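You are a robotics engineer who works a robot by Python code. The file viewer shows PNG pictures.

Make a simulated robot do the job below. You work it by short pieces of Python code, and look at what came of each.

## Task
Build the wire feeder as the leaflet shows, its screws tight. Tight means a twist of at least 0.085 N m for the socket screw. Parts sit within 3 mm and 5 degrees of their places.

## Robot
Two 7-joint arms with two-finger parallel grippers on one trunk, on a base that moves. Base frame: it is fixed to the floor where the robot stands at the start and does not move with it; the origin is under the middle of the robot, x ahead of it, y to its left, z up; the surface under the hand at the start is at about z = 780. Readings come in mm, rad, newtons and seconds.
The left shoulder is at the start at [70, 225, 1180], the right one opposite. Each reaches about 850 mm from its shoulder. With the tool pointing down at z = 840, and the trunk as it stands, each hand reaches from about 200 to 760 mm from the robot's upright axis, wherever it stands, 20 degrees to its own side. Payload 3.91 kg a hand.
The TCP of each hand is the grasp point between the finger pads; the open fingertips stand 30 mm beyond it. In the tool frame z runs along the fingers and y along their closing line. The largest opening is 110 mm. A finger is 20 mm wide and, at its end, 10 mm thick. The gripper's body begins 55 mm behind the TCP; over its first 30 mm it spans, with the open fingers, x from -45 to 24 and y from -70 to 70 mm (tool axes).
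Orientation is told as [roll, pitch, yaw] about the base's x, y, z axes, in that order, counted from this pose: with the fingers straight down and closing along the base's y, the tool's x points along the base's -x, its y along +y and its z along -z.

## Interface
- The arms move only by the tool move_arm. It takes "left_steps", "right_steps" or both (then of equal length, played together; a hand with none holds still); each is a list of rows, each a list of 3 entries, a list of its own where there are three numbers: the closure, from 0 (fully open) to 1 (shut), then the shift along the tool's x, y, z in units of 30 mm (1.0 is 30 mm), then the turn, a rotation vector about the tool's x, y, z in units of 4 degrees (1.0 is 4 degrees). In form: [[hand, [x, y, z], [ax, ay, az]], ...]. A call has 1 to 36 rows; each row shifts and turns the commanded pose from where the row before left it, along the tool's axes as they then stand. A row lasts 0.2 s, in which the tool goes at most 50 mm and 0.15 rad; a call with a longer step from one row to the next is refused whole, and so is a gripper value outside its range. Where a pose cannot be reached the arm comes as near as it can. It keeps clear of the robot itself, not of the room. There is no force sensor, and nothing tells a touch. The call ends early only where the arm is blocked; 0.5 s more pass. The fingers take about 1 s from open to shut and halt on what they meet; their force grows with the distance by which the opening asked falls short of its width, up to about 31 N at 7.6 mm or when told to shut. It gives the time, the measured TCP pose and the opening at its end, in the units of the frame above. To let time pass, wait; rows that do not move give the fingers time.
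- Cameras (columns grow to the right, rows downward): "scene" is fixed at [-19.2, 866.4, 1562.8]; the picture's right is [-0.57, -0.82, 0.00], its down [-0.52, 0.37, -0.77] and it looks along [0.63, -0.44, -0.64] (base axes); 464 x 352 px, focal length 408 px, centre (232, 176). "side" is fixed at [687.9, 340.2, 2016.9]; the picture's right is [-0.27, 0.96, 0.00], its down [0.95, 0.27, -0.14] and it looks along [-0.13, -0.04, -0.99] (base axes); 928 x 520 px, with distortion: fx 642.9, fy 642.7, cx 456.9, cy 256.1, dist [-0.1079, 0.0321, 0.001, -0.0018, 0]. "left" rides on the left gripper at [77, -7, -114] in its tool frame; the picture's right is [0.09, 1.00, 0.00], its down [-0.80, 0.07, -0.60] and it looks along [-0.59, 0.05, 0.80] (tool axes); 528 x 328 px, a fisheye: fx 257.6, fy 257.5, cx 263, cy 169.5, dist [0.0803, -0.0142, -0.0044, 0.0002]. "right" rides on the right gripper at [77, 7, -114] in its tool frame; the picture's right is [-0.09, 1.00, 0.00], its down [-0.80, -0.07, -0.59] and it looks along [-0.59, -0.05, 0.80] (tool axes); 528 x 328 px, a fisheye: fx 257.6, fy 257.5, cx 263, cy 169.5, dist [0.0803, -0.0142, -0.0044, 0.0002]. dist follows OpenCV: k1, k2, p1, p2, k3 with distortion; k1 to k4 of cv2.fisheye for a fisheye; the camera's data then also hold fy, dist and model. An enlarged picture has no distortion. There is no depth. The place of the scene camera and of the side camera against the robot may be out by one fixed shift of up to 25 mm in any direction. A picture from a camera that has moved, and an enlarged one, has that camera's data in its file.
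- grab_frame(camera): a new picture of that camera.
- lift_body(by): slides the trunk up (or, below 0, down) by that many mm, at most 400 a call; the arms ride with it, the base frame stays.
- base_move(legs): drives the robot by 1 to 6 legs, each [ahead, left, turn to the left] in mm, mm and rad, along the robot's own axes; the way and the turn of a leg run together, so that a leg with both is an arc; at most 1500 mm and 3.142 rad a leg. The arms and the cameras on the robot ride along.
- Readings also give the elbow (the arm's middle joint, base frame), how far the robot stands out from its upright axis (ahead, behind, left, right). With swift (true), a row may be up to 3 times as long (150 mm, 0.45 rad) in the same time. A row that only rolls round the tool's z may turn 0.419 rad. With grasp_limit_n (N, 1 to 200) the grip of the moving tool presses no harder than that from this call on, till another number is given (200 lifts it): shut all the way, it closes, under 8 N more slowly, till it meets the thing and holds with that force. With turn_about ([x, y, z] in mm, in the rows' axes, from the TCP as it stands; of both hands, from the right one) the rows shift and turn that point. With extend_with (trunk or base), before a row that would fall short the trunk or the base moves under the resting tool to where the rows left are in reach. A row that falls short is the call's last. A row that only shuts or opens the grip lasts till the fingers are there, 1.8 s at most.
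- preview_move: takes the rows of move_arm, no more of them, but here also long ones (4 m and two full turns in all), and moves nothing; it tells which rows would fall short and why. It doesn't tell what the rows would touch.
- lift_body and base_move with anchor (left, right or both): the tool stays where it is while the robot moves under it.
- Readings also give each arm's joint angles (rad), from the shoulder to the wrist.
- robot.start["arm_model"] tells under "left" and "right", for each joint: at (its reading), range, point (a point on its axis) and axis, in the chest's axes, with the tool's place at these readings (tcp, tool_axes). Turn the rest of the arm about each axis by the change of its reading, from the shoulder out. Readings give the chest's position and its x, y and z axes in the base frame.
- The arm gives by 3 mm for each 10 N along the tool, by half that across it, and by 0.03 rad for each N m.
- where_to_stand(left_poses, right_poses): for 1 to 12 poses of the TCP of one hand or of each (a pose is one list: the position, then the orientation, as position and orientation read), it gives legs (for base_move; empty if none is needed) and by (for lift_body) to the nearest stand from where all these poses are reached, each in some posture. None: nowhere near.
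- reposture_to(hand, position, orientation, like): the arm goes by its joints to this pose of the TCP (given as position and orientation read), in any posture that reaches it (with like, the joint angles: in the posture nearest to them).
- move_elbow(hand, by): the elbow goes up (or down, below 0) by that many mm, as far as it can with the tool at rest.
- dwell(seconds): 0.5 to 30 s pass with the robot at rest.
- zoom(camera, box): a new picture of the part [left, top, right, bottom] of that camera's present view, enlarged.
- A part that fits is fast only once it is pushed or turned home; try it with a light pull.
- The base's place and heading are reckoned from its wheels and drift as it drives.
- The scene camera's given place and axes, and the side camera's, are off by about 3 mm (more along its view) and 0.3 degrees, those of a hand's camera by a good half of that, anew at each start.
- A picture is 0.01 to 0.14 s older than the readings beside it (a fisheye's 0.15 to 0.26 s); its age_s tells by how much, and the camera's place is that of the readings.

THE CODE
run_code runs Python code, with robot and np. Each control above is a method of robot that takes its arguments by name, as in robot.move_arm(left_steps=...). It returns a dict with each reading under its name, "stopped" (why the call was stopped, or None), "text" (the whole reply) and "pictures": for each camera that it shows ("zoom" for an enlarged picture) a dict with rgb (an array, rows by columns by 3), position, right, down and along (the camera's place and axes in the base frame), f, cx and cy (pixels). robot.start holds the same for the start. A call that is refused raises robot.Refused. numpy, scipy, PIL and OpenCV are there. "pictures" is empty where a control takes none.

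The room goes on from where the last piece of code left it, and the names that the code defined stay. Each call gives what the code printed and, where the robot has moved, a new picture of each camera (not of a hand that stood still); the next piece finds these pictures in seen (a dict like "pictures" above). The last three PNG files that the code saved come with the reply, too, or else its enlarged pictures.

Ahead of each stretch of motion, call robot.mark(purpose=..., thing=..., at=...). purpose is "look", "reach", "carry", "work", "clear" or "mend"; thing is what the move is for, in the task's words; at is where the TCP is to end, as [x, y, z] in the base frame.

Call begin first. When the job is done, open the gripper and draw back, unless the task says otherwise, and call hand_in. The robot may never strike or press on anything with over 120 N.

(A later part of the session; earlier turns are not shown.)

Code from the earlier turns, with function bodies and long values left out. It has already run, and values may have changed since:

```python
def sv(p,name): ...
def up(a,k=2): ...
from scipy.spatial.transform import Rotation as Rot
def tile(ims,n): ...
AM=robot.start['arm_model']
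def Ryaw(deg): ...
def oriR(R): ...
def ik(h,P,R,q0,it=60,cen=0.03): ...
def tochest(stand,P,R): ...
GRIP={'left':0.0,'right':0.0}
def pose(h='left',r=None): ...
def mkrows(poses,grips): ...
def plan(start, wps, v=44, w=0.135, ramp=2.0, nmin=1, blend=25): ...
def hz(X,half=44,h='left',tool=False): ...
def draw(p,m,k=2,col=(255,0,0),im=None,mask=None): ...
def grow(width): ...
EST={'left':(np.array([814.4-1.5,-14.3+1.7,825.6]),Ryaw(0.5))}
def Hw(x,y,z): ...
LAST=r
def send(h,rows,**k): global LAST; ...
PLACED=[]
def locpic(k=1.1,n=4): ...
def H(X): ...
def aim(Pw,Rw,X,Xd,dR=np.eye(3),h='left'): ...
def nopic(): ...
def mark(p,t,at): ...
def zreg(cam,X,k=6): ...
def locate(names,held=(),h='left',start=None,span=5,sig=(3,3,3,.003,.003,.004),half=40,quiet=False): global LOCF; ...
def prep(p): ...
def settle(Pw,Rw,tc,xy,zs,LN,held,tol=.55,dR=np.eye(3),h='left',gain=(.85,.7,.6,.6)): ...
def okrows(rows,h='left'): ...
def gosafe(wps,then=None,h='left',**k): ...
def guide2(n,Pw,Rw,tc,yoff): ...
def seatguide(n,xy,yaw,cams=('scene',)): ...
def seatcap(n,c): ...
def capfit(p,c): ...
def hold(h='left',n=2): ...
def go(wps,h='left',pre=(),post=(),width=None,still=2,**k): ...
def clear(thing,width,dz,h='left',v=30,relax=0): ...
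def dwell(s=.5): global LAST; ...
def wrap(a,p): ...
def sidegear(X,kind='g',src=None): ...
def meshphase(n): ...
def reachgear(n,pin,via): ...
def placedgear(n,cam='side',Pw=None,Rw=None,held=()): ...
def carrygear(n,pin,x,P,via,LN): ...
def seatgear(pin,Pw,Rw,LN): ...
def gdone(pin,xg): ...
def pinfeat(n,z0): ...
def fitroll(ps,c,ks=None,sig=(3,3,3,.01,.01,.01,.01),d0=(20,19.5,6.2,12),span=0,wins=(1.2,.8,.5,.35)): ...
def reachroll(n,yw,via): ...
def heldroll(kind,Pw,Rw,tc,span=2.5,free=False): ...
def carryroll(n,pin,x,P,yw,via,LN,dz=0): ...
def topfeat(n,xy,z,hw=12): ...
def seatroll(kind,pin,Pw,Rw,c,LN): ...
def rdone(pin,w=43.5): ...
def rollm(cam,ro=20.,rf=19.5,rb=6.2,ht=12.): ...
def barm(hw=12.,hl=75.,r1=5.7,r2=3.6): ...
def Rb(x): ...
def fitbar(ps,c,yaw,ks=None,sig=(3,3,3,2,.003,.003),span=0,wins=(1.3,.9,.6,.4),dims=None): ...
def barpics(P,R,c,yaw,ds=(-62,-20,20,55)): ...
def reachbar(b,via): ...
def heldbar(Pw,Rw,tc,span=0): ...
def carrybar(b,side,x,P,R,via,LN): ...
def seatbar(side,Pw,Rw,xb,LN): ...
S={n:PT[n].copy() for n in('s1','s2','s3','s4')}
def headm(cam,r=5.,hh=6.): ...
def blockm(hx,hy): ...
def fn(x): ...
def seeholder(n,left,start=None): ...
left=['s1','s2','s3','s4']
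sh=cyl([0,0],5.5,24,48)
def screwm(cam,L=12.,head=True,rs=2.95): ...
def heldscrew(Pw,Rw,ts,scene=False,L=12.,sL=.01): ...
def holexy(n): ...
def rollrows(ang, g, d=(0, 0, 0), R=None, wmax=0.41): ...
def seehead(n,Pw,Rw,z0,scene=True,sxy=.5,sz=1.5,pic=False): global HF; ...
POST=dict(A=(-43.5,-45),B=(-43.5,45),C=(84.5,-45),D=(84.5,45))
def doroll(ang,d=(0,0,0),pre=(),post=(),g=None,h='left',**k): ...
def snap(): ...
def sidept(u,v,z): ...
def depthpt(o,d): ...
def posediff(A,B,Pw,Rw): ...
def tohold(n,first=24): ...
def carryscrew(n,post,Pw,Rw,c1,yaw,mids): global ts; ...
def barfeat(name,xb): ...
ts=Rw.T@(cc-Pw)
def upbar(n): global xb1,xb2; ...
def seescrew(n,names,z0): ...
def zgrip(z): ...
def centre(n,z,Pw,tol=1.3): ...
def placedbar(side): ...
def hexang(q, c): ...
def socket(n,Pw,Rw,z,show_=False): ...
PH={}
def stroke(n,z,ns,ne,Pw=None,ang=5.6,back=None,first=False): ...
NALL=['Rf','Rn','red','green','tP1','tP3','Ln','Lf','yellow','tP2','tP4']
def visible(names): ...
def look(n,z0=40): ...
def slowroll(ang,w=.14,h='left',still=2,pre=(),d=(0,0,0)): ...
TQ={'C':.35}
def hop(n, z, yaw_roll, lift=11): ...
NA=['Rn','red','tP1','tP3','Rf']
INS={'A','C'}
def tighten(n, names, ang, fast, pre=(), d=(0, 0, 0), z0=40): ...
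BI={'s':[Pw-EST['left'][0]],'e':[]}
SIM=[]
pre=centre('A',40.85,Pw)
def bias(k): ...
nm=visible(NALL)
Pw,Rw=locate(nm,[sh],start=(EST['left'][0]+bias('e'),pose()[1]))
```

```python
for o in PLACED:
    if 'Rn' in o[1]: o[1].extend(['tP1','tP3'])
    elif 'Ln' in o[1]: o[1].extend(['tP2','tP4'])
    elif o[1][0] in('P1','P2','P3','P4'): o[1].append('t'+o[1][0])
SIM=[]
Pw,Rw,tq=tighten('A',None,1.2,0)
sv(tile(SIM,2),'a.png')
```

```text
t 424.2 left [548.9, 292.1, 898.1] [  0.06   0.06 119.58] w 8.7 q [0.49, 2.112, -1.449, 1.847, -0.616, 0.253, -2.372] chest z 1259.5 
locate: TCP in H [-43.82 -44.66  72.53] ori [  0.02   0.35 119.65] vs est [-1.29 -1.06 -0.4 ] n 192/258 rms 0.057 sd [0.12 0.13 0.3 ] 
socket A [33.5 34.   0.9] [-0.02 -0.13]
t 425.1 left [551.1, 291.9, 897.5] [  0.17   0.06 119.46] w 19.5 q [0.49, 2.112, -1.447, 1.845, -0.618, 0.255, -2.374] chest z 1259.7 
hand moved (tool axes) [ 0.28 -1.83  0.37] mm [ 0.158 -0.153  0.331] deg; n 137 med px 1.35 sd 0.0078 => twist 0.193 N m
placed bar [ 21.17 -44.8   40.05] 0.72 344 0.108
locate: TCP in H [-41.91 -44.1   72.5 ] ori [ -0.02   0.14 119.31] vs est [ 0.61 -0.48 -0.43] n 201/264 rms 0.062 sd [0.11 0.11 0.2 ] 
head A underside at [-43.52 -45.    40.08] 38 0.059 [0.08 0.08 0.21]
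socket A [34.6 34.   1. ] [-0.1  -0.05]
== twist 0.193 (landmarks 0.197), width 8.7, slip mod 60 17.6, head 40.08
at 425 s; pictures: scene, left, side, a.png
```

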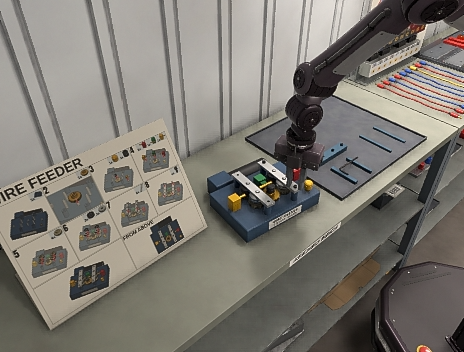

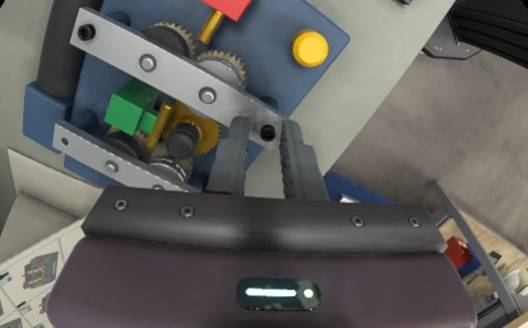

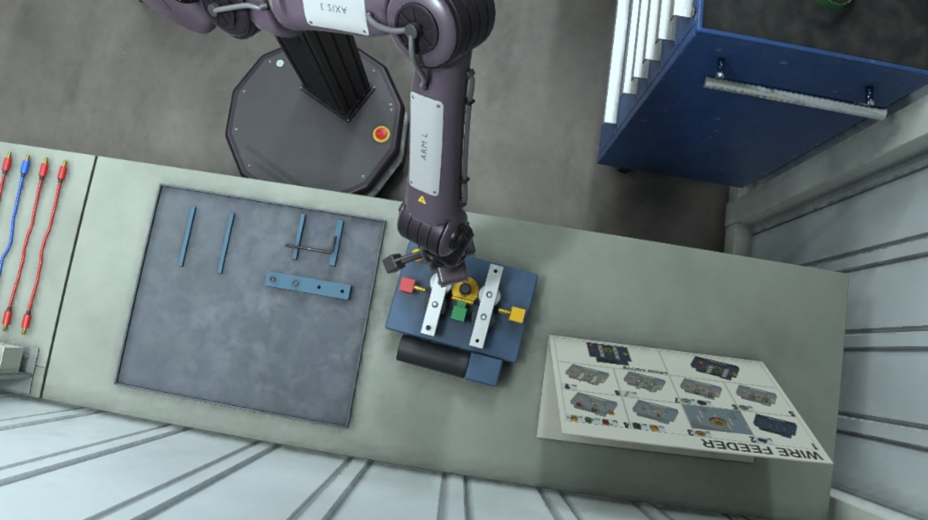

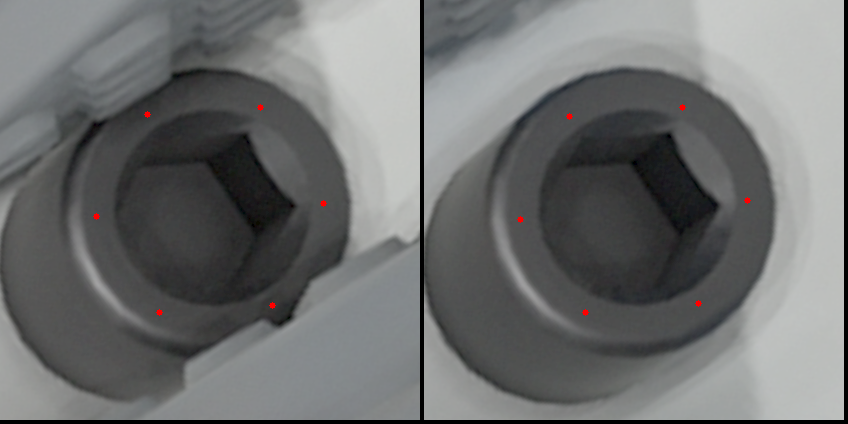

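```python
TQ['A']=.19
def tohold(n,first=24,via=None):
    # the wrist is wound up clockwise: unwind it counter-clockwise on the way
    P,R=EST['left']; hv=S[n]+[0,0,40]; mark('reach','socket screw',S[n]+[0,0,24.6]); y0=np.degrees(oriR(R))[2]; turn=(6.2-y0)%360; print('turn',turn)
    return P,R,hv,y0,turn
P,R,hv,y0,turn=tohold('s3')
print(LAST['left_joint angles'])
for yw in(6.2,186.2):
    for q0 in([1.3,1.47,-1.88,1.8,-1,-.16,2.3],[.5,1.5,-1.4,1.8,-.6,.1,-1]):
        q,e,m=ik('left',*tochest((189.2,-220.6,np.degrees(-.346),1265),hv,Ryaw(yw)),q0); print(yw,q.round(2),round(e,2),round(m,2))
for n in 'BD':
    for yw,q0 in((60,[1.4,2.1,-1.8,1.7,-1.1,0,2.6]),(70,[1.4,2.1,-1.8,1.7,-1.1,0,2.6]),(80,[1.4,2.1,-1.8,1.7,-1.1,0,2.6]),(110,[.5,2.1,-1.4,1.8,-.6,.2,-2.6])):
        q,e,m=ik('left',*tochest((189.2,-220.6,np.degrees(-.346),1260),Hw(*POST[n],73),Ryaw(yw)),q0); print(n,yw,q.round(2),round(e,2),round(m,2))
print(np.round(AM['left']['range'],2))
```

```text
turn 246.42988464855165
[0.49, 2.112, -1.447, 1.845, -0.618, 0.255, -2.374]
6.2 [ 0.89  1.39 -1.35  1.85 -1.17 -0.23  2.42] 0.0 0.3
6.2 [ 2.06  1.26 -2.57  1.88 -0.91  0.   -3.  ] 285.74 0.0
186.2 [ 0.99  1.4  -1.46  1.85 -1.15 -0.21 -0.71] 0.0 0.31
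186.2 [ 0.92  1.4  -1.38  1.85 -1.16 -0.22 -0.72] 0.0 0.3
B 60 [ 1.15  2.03 -1.78  1.44 -1.01  0.25  2.43] 0.0 0.46
B 70 [ 1.3   2.04 -1.84  1.42 -1.09  0.19  2.55] 0.0 0.37
B 80 [ 1.47  2.06 -1.89  1.4  -1.18  0.11  2.67] 0.0 0.28
B 110 [-0.42  2.12 -1.26  1.55  0.17  0.52 -2.2 ] 0.0 0.45
D 60 [ 0.76  1.62 -1.28  0.95 -1.16  0.31  2.37] 0.0 0.31
D 70 [ 0.83  1.61 -1.34  0.95 -1.17  0.31  2.54] 0.0 0.3
D 80 [ 0.95  1.61 -1.45  0.95 -1.17  0.3   2.71] 0.0 0.29
D 110 [-0.67  2.01 -0.73  1.19 -0.15  0.72 -2.22] 0.0 0.48
[[-1.15  2.97]
 [-0.4   2.57]
 [-2.57  2.57]
 [ 0.03  2.51]
 [-1.47  1.47]
 [-2.01  2.01]
 [-3.    3.  ]]
at 425 s; pictures: none, as the robot has not moved
```

```python
def tohold(n,first=22):
    P,R=EST['left']; hv=S[n]+[0,0,40]; mark('reach','socket screw',S[n]+[0,0,24.6]); y0=np.degrees(oriR(R))[2]; turn=(6.2-y0)%360
    if turn>340: turn-=360
    mid=np.array([P[0]+.6*(hv[0]-P[0]),185,920.])
    gosafe([(P+[0,0,first],Ryaw(y0+.05*turn)),(mid,Ryaw(y0+.5*turn)),(hv,Ryaw(6.2))],width=22,blend=14,still=2,w=.147,ramp=1.5)
tohold('s3')
Pw,Rw,c1,F=seeholder('s3',left)
upbar('A'); upbar('B'); print({n:holexy(n).round(2) for n in 'ABCD'}); seehead('A',None,None,40,sxy=.05); seehead('C',None,None,40,sxy=.05)
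sv(tile([draw(p,m,.7,mask=k) for p,m,k in F],5),'a.png'); sv(up(zreg('scene',Hw(20,-45,40))['rgb'],2.5),'b.png')
```

```text
t 431.9 left [662.5, 24.3, 848.8] [-0.11  0.17  6.25] w 21.4 q [0.834, 1.41, -1.255, 1.89, -1.204, -0.229, 2.447] chest z 1258.5 
   reading-est [-0.2 -4.1  1.1] [-0.13  0.16  0.05]
holder: TCP over block 47.63 ori [-0.07  0.19  6.02] 110 0.045 [0.2  0.21 0.19] | screw in tool [-3.4   2.1  47.62] [-0.01 -0.09  4.95  5.96] 42 0.025
placed bar [ 21.2  -44.78  40.05] 0.67 418 0.106
placed bar [20.07 44.67 40.15] 0.18 481 0.094
{'A': array([-42.79, -45.52]), 'B': array([-43.93,  44.47]), 'C': array([ 85.2 , -44.03]), 'D': array([84.07, 44.87])}
head A underside at [-43.5  -45.    39.93] 45 0.093 [0.05 0.05 0.1 ]
head C underside at [ 84.5  -45.    39.84] 42 0.1 [0.05 0.05 0.11]
at 432 s; pictures: scene, left, side, a.png, b.png
```

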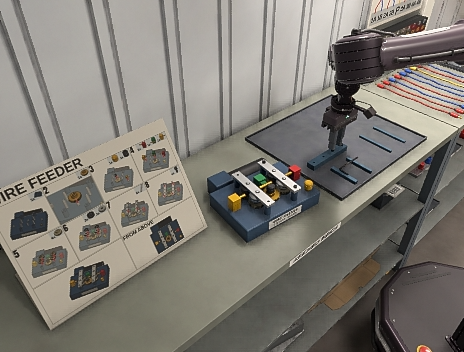

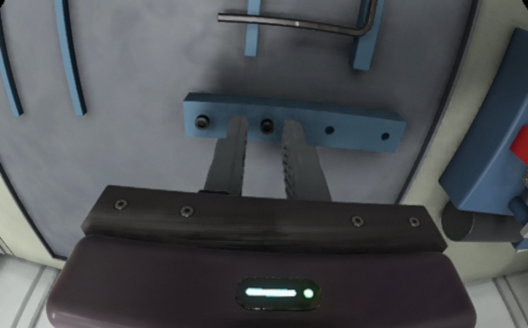

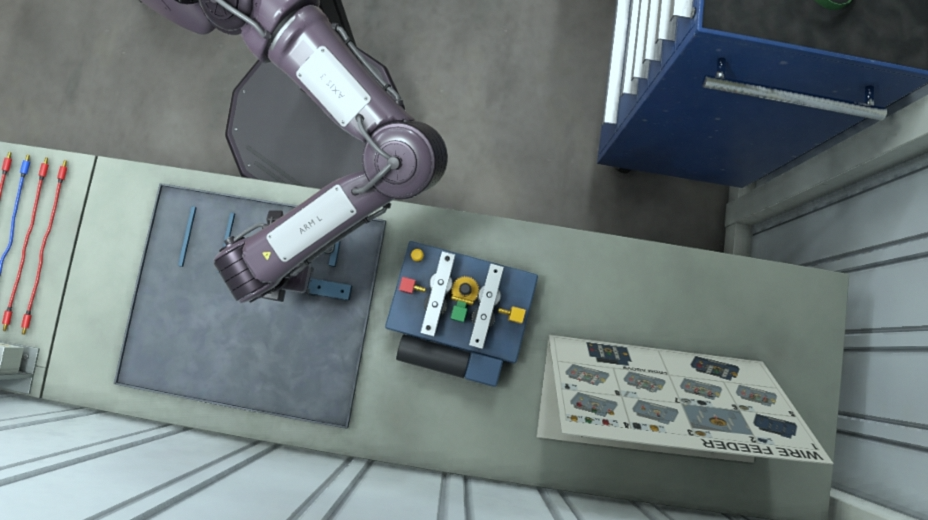

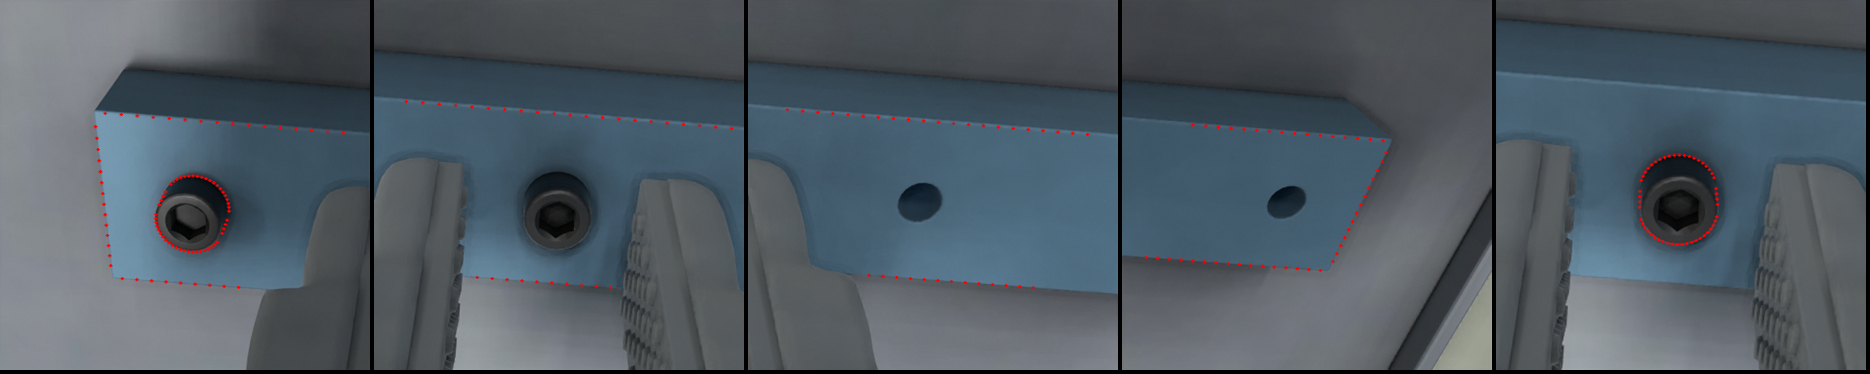

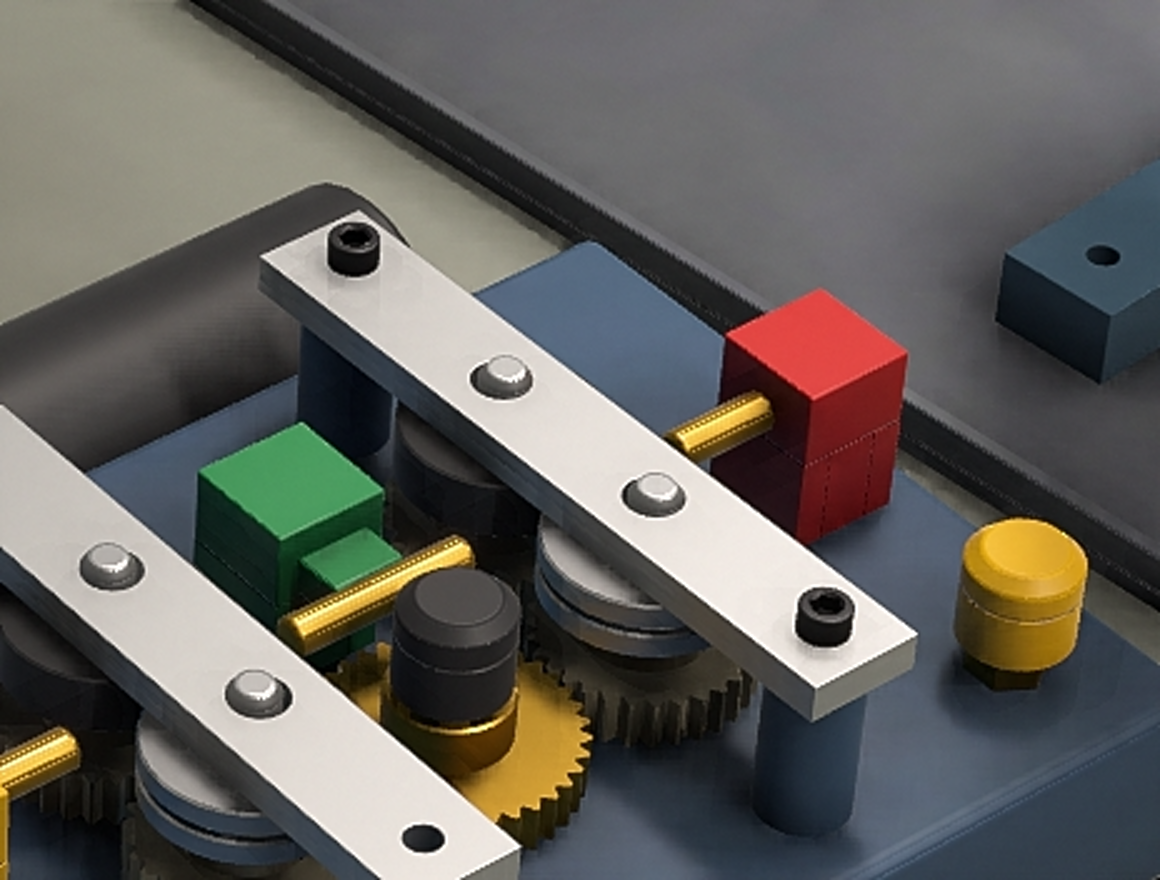

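```python
def onto(n,Pw,Rw,c1):
    EST['left']=(Pw.copy(),EST['left'][1]); t=c1+[0,0,30.7]; t[:2]=Pw[:2]+.88*(t[:2]-Pw[:2])
    go([(t+[0,0,7],EST['left'][1]),(t,EST['left'][1])],v=8,ramp=1.5,blend=3)
    return seeholder(n,left,start=(EST['left'][0],pose()[1]))
Pw,Rw,c1,F=onto('s3',Pw,Rw,c1); e=Rw.T@(c1-Pw)
if abs(e[0])<1.1 and abs(e[1])<1.5 and e[2]<32:
    carryscrew('s3','B',Pw,Rw,c1,75,[((615,185,932),.6)])
    NB=visible(NALL); print(NB); Pw,Rw=locate(NB,[sh]); cc,tip,F=heldscrew(Pw,Rw,ts,scene=True,L=12.3,sL=.01); ts=Rw.T@(cc-Pw); tt=Rw.T@(tip-Pw)
    sv(locpic(.8,5),'a.png'); sv(tile([draw(F[0][0],F[0][1],1,mask=F[0][2]),draw(F[1][0],F[1][1],3,mask=F[1][2])[250:800,400:1000]],2),'b.png')
else: nopic()
```

```text
t 433.2 left [665.1, 25.5, 833.3] [0.   0.23 6.07] w 21.4 q [0.84, 1.381, -1.311, 1.834, -1.15, -0.239, 2.412] chest z 1261.6 
   reading-est [ 2.6 -1.8  1.1] [-0.02  0.23 -0.13]
holder: TCP over block 30.67 ori [-0.05  0.24  6.07] 108 0.042 [0.16 0.17 0.18] | screw in tool [ 0.52  0.38 30.67] [-0.01 -0.06  4.97  5.97] 43 0.02
t 434.0 left [665.3, 25.4, 833.4] [0.   0.29 6.07] w 8.3 q [0.841, 1.377, -1.311, 1.831, -1.155, -0.239, 2.412] chest z 1261.6 
t 437.9 left [549.2, 384.8, 912.5] [ 0.23 -0.23 74.71] w 8.3 q [0.909, 2.061, -1.637, 1.499, -0.922, 0.333, 2.768] chest z 1256.3 
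   reading-est [ 2.6  0.5 -1.2] [ 0.28  0.16 -0.29]
['Rf', 'green', 'tP3', 'Ln', 'Lf', 'yellow', 'tP2', 'tP4']
locate: TCP in H [-41.35  47.79  87.84] ori [ 0.07 -0.17 74.59] vs est [ 2.4   2.85 -1.83] n 208/299 rms 0.054 sd [0.09 0.12 0.19] 
held screw: head in tool [ 0.94 -0.06 30.74] tip in tool [ 0.83 -0.06 43.03] lean [-0.1 -0.7] L 12.3 tip H [-41.54  47.12  44.81] 55 0.038 [0.17 0.09 0.29 0.01 0.01 0.01]
at 438 s; pictures: scene, left, side, a.png, b.png
```

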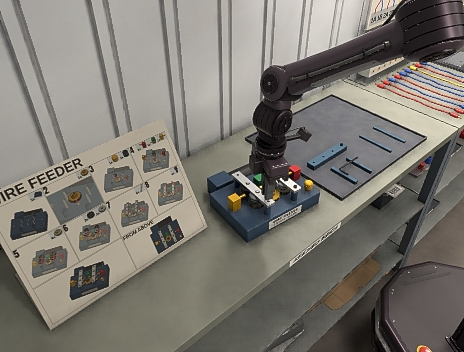

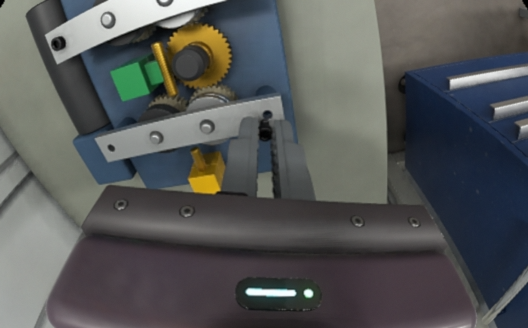

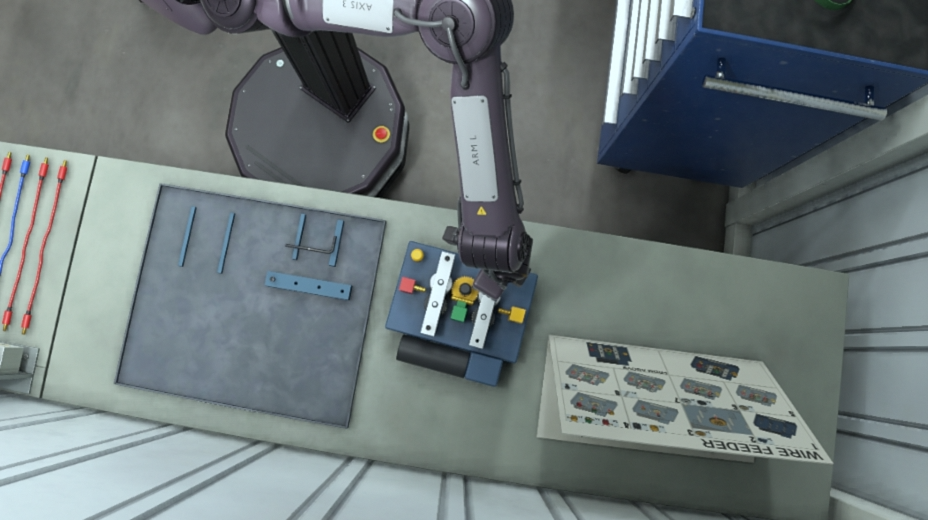

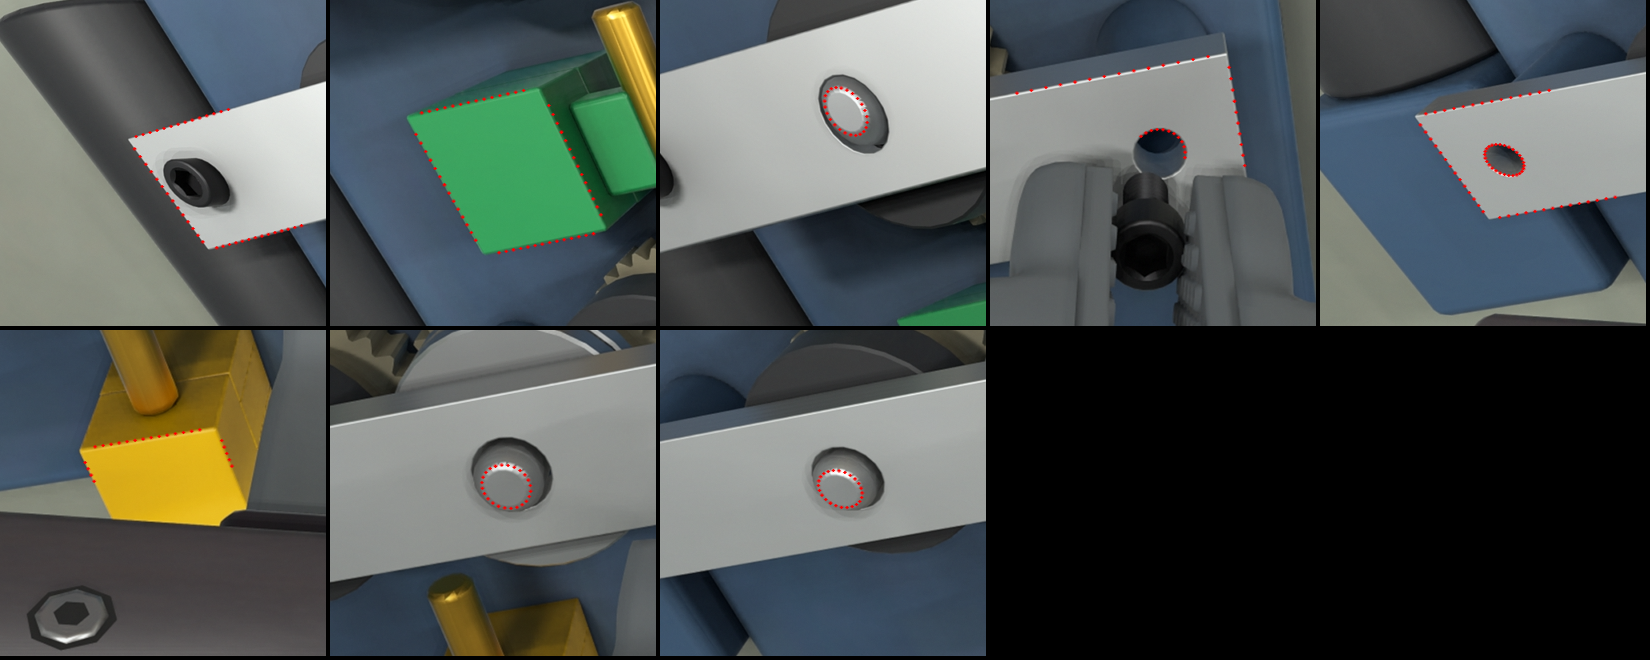

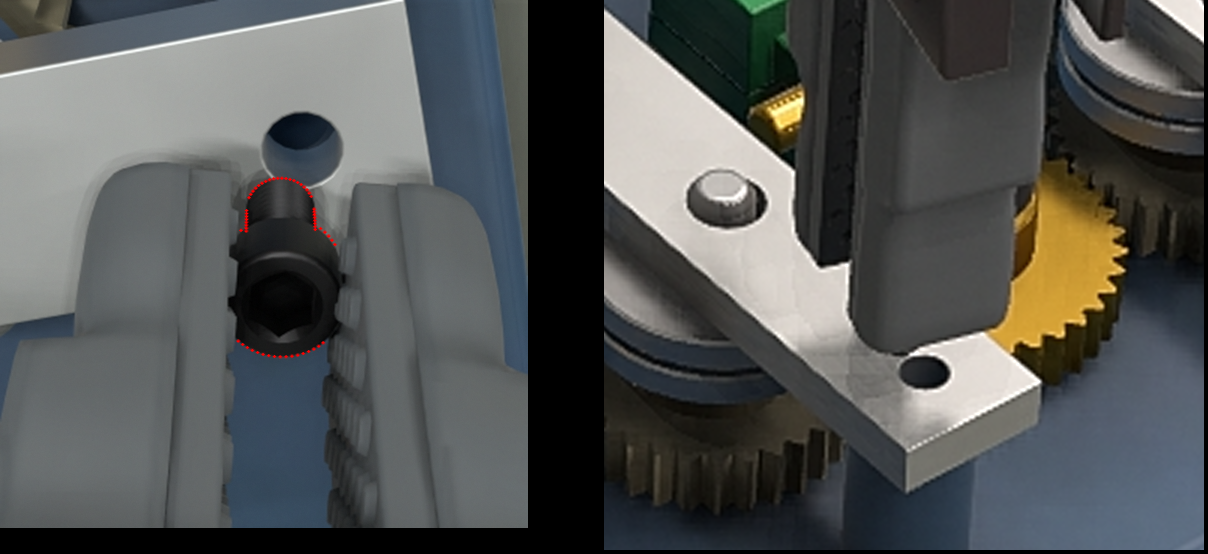

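```python
def insert(n,Pw,Rw,names):
    global ts,tt
    hx=holexy(n); px=np.array(POST[n],float); mid=hx+(px-hx)*min(.5,.4/np.linalg.norm(px-hx))
    Pw,Rw,e=settle(Pw,Rw,tt,mid,[42.6,42.2,42],names,[sh],tol=.9); print('off',round(e,2))
    if e>1.05: raise RuntimeError('off the hole')
    c=H(Pw+Rw@tt); go([aim(Pw,Rw,Pw+Rw@tt,Hw(*(c[:2]+.5*(mid-c[:2])),36))],v=2.5,ramp=1,still=1); INS.add(n)
    upbar(n); Pw,Rw=locate(names,[sh]); c=H(Pw+Rw@tt); print('tip',c.round(2))
    if c[2]>38.5: raise RuntimeError('not in the hole')
    e=px-c[:2]
    if np.linalg.norm(e)>1.3:
        go([aim(Pw,Rw,Pw+Rw@tt,Hw(*(c[:2]+.75*e),min(c[2],35.3)))],v=2.5,ramp=1,still=1); upbar(n); Pw,Rw=locate(names,[sh]); c=H(Pw+Rw@tt); e=px-c[:2]; print('tip',c.round(2))
    go([aim(Pw,Rw,Pw+Rw@tt,Hw(*(c[:2]+.6*e),30))],v=2.5,ramp=1,still=1)
    upbar(n); Pw,Rw=locate(names,[sh]); c=H(Pw+Rw@tt); print('tip',c.round(2),'press',round(Pw[2]-EST['left'][0][2],2)); return Pw,Rw,c
Pw,Rw,c=insert('B',Pw,Rw,NB)
rows,_=rollrows(5.6,1.,(0,0,-.2),EST['left'][1]); print(okrows(rows))
sv(tile([hz([0,0,34],26,tool=True)['rgb'],zreg('scene',Hw(-43.5,45,45))['rgb']],2),'a.png')
```

```text
t 439.0 left [547.8, 381.7, 910.9] [ 0.23 -0.23 74.71] w 8.3 q [0.915, 2.066, -1.649, 1.515, -0.911, 0.325, 2.775] chest z 1256.3 
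   reading-est [ 0.7 -3.4  1.3] [ 0.28  0.16 -0.29]
locate: TCP in H [-43.93  45.42  85.48] ori [ 0.08 -0.16 74.61] vs est [-0.73 -0.35 -0.15] n 196/281 rms 0.054 sd [0.09 0.12 0.2 ] 
   part at [-44.13  44.74  42.45]
off 0.41
t 440.1 left [546.9, 382.7, 905.5] [ 0.17 -0.23 74.71] w 8.3 q [0.918, 2.056, -1.667, 1.506, -0.894, 0.325, 2.777] chest z 1256.3 
   reading-est [ 0.3 -2.1  2.5] [ 0.27  0.11 -0.29]
placed bar [20.04 44.63 40.15] 0.22 347 0.098
locate: TCP in H [-43.79  45.2   80.49] ori [ 0.04 -0.19 74.61] vs est [-0.06 -0.22  1.45] n 202/273 rms 0.053 sd [0.09 0.12 0.2 ] 
tip [-43.95  44.53  37.45]
t 441.3 left [547.2, 382.6, 900.9] [-0.06 -0.23 74.83] w 8.3 q [0.922, 2.044, -1.681, 1.496, -0.88, 0.323, 2.78] chest z 1256.8 
   reading-est [ 0.4 -2.2  3.9] [ 0.21 -0.11 -0.17]
placed bar [20.08 44.64 40.15] 0.2 355 0.099
locate: TCP in H [-43.48  46.07  75.46] ori [-0.19 -0.33 74.63] vs est [0.03 0.6  2.43] n 192/263 rms 0.054 sd [0.09 0.13 0.22] 
tip [-43.45  45.46  32.42] press 2.43
True
at 441 s; pictures: scene, left, side, a.png
```

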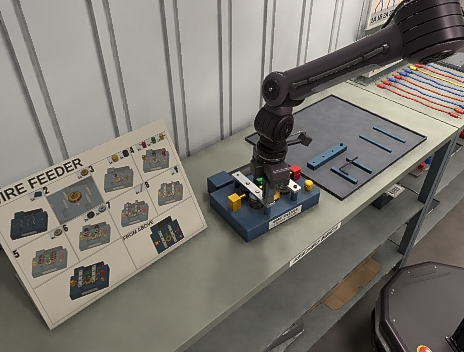

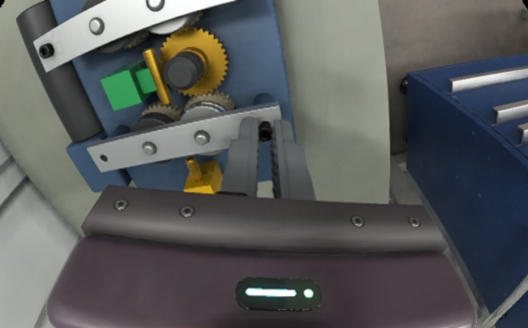

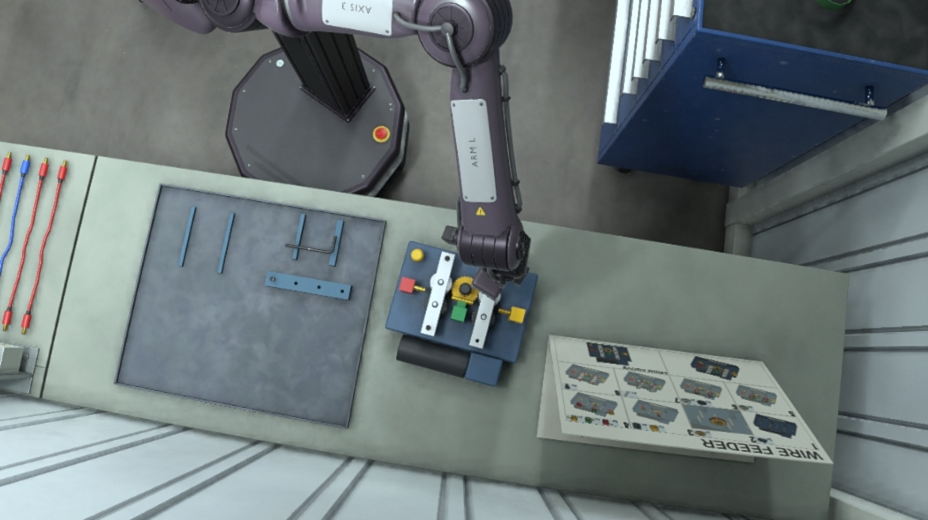

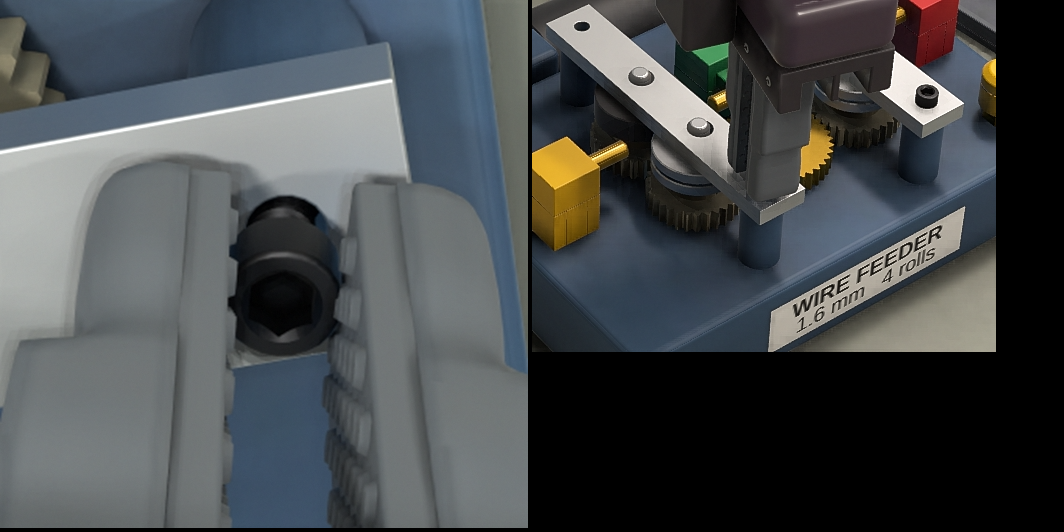

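```python
_ss=seescrew
def seescrew(n,names,z0):
    upbar(n); Pw,Rw=locate(names or visible(NALL),[sh],start=(EST['left'][0]+bias('s'),pose()[1])); z=seehead(n,Pw,Rw,z0,scene=False,sxy=.1,sz=.8)
    return Pw,Rw,z[2]
BI={'s':[],'e':[]}; SIM=[]
Pw,Rw,z=stroke('B',45.0,None,None,first=True); print(holexy('B').round(2),holexy('D').round(2))
sv(tile([draw(HF[0][0],HF[0][1],1,mask=HF[0][2]),SIM[-1]],2),'a.png')
```

```text
t 445.2 left [547.0, 382.5, 897.5] [  0.23   0.   113.9 ] w 20.2 q [-0.449, 2.142, -1.278, 1.567, 0.225, 0.515, -2.1] chest z 1257.2 
placed bar [20.06 44.66 40.15] 0.2 369 0.099
locate: TCP in H [-44.44  46.76  71.94] ori [  0.23   0.13 113.88] vs est [-0.94  1.27 -0.9 ] n 160/201 rms 0.046 sd [0.13 0.1  0.23] 
head B underside at [-43.48  45.02  44.14] 33 0.053 [0.08 0.09 0.2 ]
socket B [55.  55.   1.7] [-0.    0.04]
t 448.7 left [549.1, 382.0, 900.4] [ 0.23  0.   74.89] w 20.2 q [0.937, 2.04, -1.684, 1.497, -0.895, 0.316, 2.78] chest z 1257.2 
placed bar [20.06 44.63 40.15] 0.23 333 0.099
locate: TCP in H [-42.65  44.02  74.4 ] ori [ 0.15 -0.14 74.49] vs est [-0.07  0.3  -0.91] n 206/265 rms 0.056 sd [0.08 0.14 0.21] 
head B underside at [-43.52  45.01  44.18] 38 0.068 [0.07 0.1  0.22]
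socket B [54.9 54.   1.3] [-0.14  0.01]
== expected 44.11 seen [44.14 44.18] slip (mod 60) 0
[-43.94  44.38] [84.06 44.88]
at 449 s; pictures: scene, left, side, a.png
```

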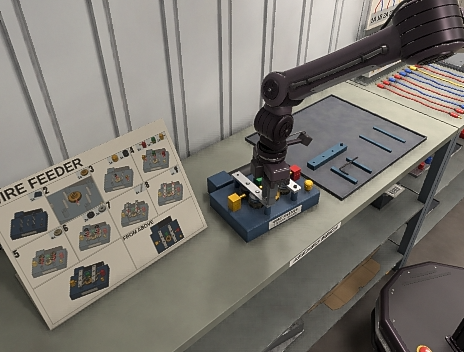

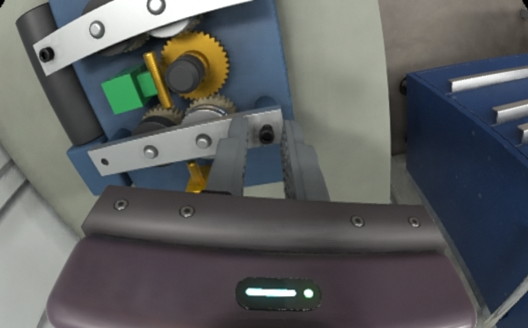

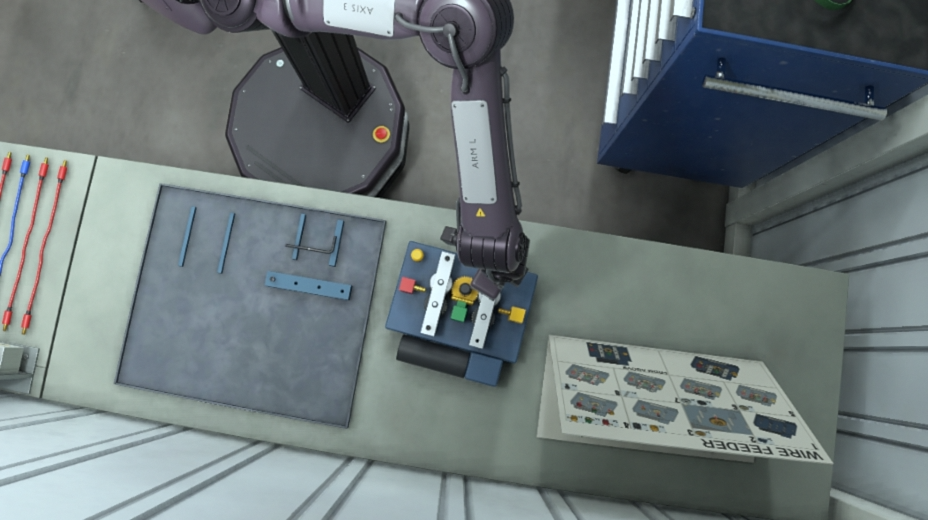

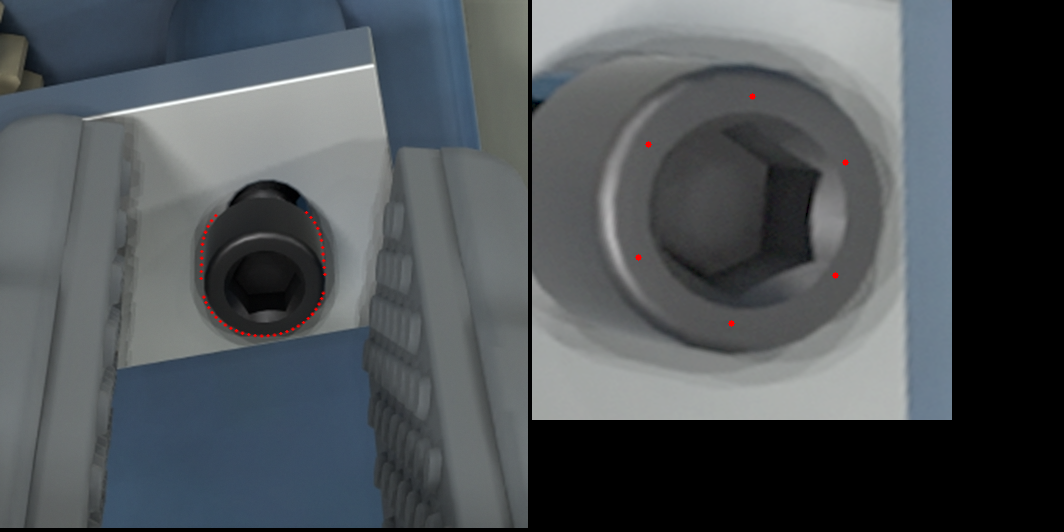

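```python
z=44.15; SIM=[]
for i in range(4):
    Pw,Rw,z=stroke('B',z,None,None,Pw); print('far hole',holexy('D').round(2))
sv(tile(SIM,4),'a.png')
```

```text
centring by [-0.72  0.81  0.05]
t 453.5 left [548.2, 380.1, 899.5] [ -0.17  -0.06 113.96] w 19.5 q [-0.44, 2.154, -1.278, 1.583, 0.222, 0.504, -2.101] chest z 1256.8 
placed bar [20.02 44.64 40.15] 0.21 381 0.1
locate: TCP in H [-41.84  42.02  74.55] ori [ -0.13  -0.04 113.68] vs est [ 1.04 -2.01 -0.09] n 150/194 rms 0.049 sd [0.15 0.12 0.24] 
head B underside at [-43.47  45.02  43.34] 38 0.06 [0.07 0.09 0.2 ]
socket B [42.7 43.   1.5] [0.04 0.08]
t 457.0 left [547.4, 380.5, 898.2] [ 0.23 -0.06 74.94] w 19.5 q [0.942, 2.04, -1.689, 1.496, -0.895, 0.314, 2.779] chest z 1256.8 
placed bar [20.06 44.64 40.15] 0.21 334 0.099
locate: TCP in H [-43.81  45.01  73.02] ori [ 0.11 -0.11 74.54] vs est [-0.32 -0.03 -1.24] n 191/267 rms 0.053 sd [0.09 0.13 0.21] 
head B underside at [-43.53  45.01  43.23] 37 0.052 [0.06 0.1  0.21]
socket B [42.  40.   1.4] [-0.12 -0.03]
== expected 43.26 seen [43.34 43.23] slip (mod 60) 8.0
far hole [84.06 44.87]
t 461.7 left [548.9, 383.6, 897.4] [ -0.23  -0.06 113.73] w 19.9 q [-0.431, 2.136, -1.279, 1.567, 0.213, 0.506, -2.114] chest z 1259.6 
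placed bar [20.08 44.66 40.15] 0.2 352 0.099
locate: TCP in H [-42.8   46.01  72.32] ori [ -0.23   0.05 113.6 ] vs est [ 0.65  0.82 -1.21] n 163/200 rms 0.049 sd [0.14 0.11 0.24] 
head B underside at [-43.48  45.02  42.44] 31 0.057 [0.08 0.09 0.22]
socket B [18.5 19.   1.4] [0.09 0.09]
t 465.1 left [548.9, 383.2, 897.5] [ 0.17  0.06 75.11] w 19.9 q [0.948, 2.033, -1.702, 1.487, -0.887, 0.316, 2.78] chest z 1259.6 
placed bar [20.06 44.64 40.15] 0.21 334 0.099
locate: TCP in H [-43.07  45.75  72.67] ori [ 0.08 -0.11 74.68] vs est [ 0.42  0.84 -0.93] n 203/264 rms 0.055 sd [0.08 0.13 0.21] 
head B underside at [-43.57  45.01  42.44] 36 0.065 [0.07 0.1  0.22]
socket B [20.2 21.   1.6] [-0.18  0.03]
== expected 42.37 seen [42.44 42.44] slip (mod 60) -0.9
far hole [84.06 44.88]
t 469.5 left [548.5, 382.3, 895.9] [  0.     0.11 113.62] w 20.6 q [-0.417, 2.131, -1.283, 1.564, 0.201, 0.513, -2.122] chest z 1258.4 
placed bar [20.07 44.66 40.15] 0.19 361 0.102
locate: TCP in H [-43.43  46.64  71.52] ori [  0.01   0.3  113.56] vs est [ 0.23  1.78 -1.26] n 163/201 rms 0.048 sd [0.14 0.11 0.24] 
head B underside at [-43.45  45.04  41.55] 39 0.06 [0.07 0.09 0.21]
socket B [58.9 59.   1.6] [0.09 0.1 ]
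t 473.2 left [547.8, 382.5, 897.6] [ 0.    0.11 74.77] w 20.6 q [0.958, 2.037, -1.707, 1.487, -0.89, 0.318, 2.77] chest z 1258.4 
placed bar [20.06 44.67 40.15] 0.28 332 0.096
locate: TCP in H [-43.73  46.83  71.92] ori [-0.13  0.07 74.85] vs est [-0.15  2.23 -1.44] n 204/268 rms 0.054 sd [0.08 0.13 0.21] 
head B underside at [-43.54  45.01  41.44] 36 0.064 [0.07 0.1  0.21]
socket B [59.5  0.   1.4] [-0.11 -0.03]
== expected 41.48 seen [41.55 41.44] slip (mod 60) 0.2
far hole [84.06 44.99]
   centring by [ 0.15 -1.06  0.28]
t 478.0 left [547.5, 382.1, 897.7] [ -0.06   0.06 113.85] w 19.9 q [-0.417, 2.131, -1.281, 1.567, 0.199, 0.51, -2.121] chest z 1259.6 
placed bar [20.05 44.7  40.15] 0.25 356 0.105
locate: TCP in H [-43.92  45.26  71.93] ori [ -0.07   0.21 113.75] vs est [-0.26  0.85 -0.71] n 173/200 rms 0.048 sd [0.13 0.1  0.22] 
head B underside at [-43.45  45.04  40.63] 39 0.063 [0.07 0.09 0.21]
socket B [44.5 45.   1.6] [0.09 0.09]
t 481.5 left [547.5, 382.2, 897.6] [ 0.11  0.11 74.89] w 19.9 q [0.983, 2.039, -1.716, 1.485, -0.906, 0.305, 2.765] chest z 1258.4 
placed bar [20.05 44.67 40.15] 0.28 329 0.095
locate: TCP in H [-44.26  45.36  72.63] ori [ 0.04 -0.05 74.39] vs est [-0.73  1.07 -0.79] n 192/269 rms 0.054 sd [0.08 0.14 0.22] 
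head B underside at [-43.54  45.01  40.62] 37 0.061 [0.06 0.1  0.23]
socket B [43.7 44.   1.4] [-0.16 -0.  ]
== expected 40.58 seen [40.63 40.62] slip (mod 60) 5.0
far hole [84.05 44.98]
at 482 s; pictures: scene, side, a.png
```

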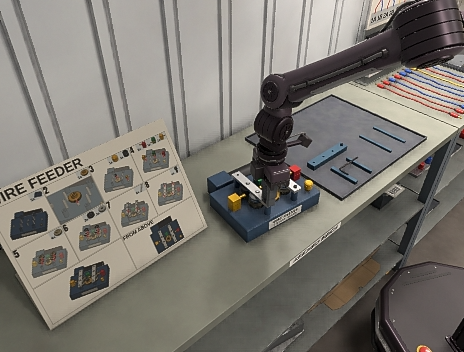

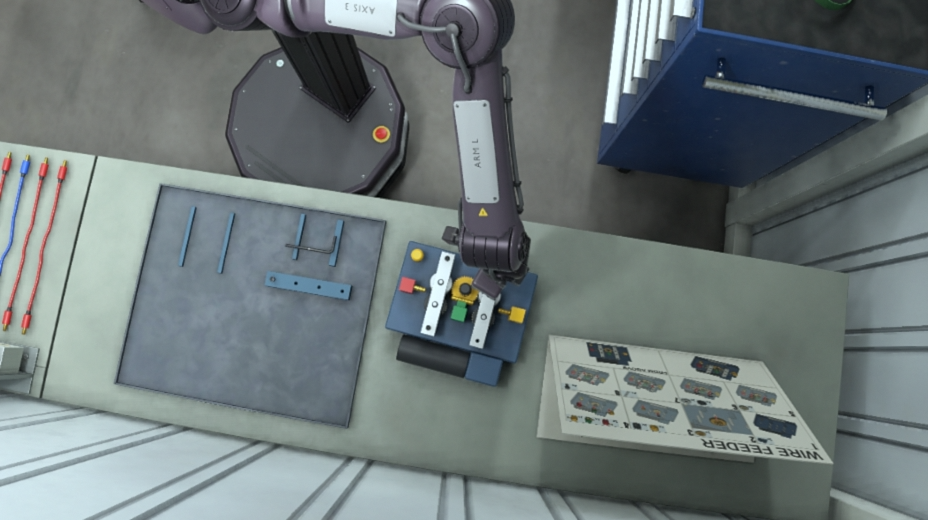

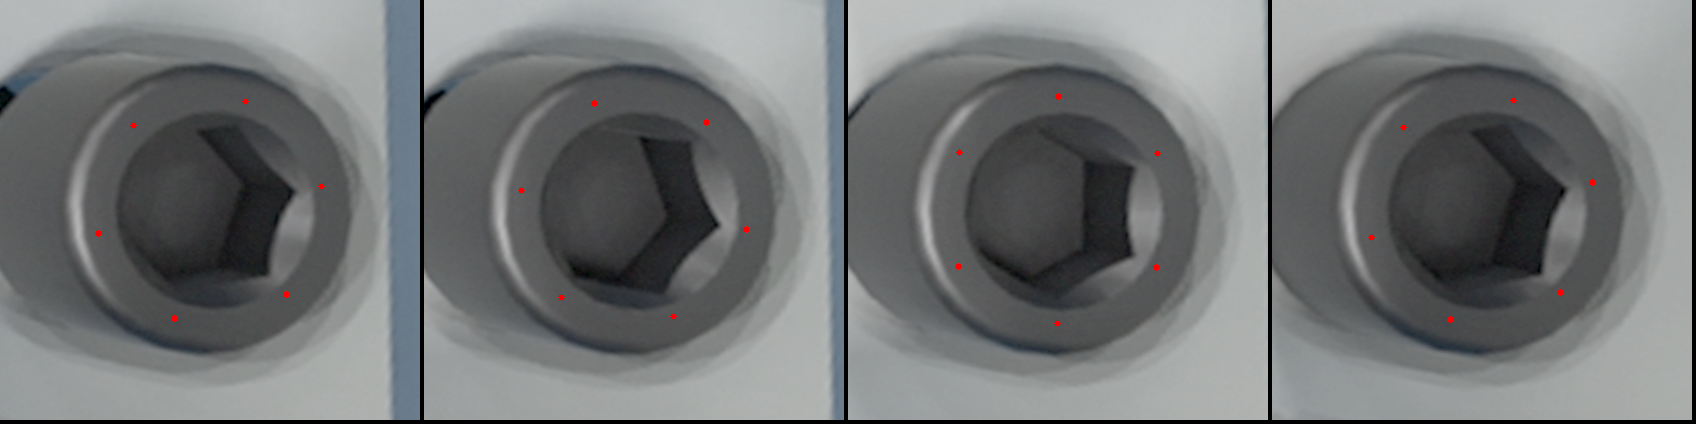

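```python
SIM=[]; rows,_=rollrows(5.9,1.,(0,0,0),EST['left'][1]); assert okrows(rows)
pre=centre('B',40.6,Pw)
Pw,Rw,tq=tighten('B',None,5.9,4.2,pre,d=Hw(*POST['B'],72)-bias('e')-EST['left'][0]); print(holexy('D').round(2))
sv(tile(SIM,2),'a.png')
```

```text
t 488.1 left [547.3, 382.0, 897.3] [ 0.11  0.11 96.66] w 8.5 q [-0.51, 2.149, -1.262, 1.566, 0.284, 0.503, -2.363] chest z 1258.4 
locate: TCP in H [-43.6   44.78  71.44] ori [-0.07  0.03 96.56] vs est [-0.06  0.43 -1.47] n 148/224 rms 0.049 sd [0.11 0.17 0.29] 
socket B [28.8 29.   1.3] [-0.07  0.01]
t 490.0 left [547.9, 381.1, 895.6] [ 0.23  0.11 96.66] w 20.3 q [-0.51, 2.149, -1.26, 1.564, 0.283, 0.506, -2.361] chest z 1259.2 
hand moved (tool axes) [ 0.51 -0.72 -1.26] mm [-0.096  0.011 -0.043] deg; n 116 med px 0.47 sd 0.0047 => twist -0.025 N m
placed bar [20.04 44.58 40.15] 0.2 341 0.098
locate: TCP in H [-42.86  44.16  73.17] ori [ 0.1   0.02 96.54] vs est [ 0.69 -0.18  0.26] n 174/231 rms 0.059 sd [0.11 0.16 0.25] 
head B underside at [-43.58  45.    40.28] 42 0.072 [0.06 0.1  0.21]
socket B [29.8 29.   1.4] [-0.2  0.1]
== twist -0.025 (landmarks 0.010), width 8.5, slip mod 60 24.1, head 40.28
[84.04 44.8 ]
at 490 s; pictures: scene, left, side, a.png
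```

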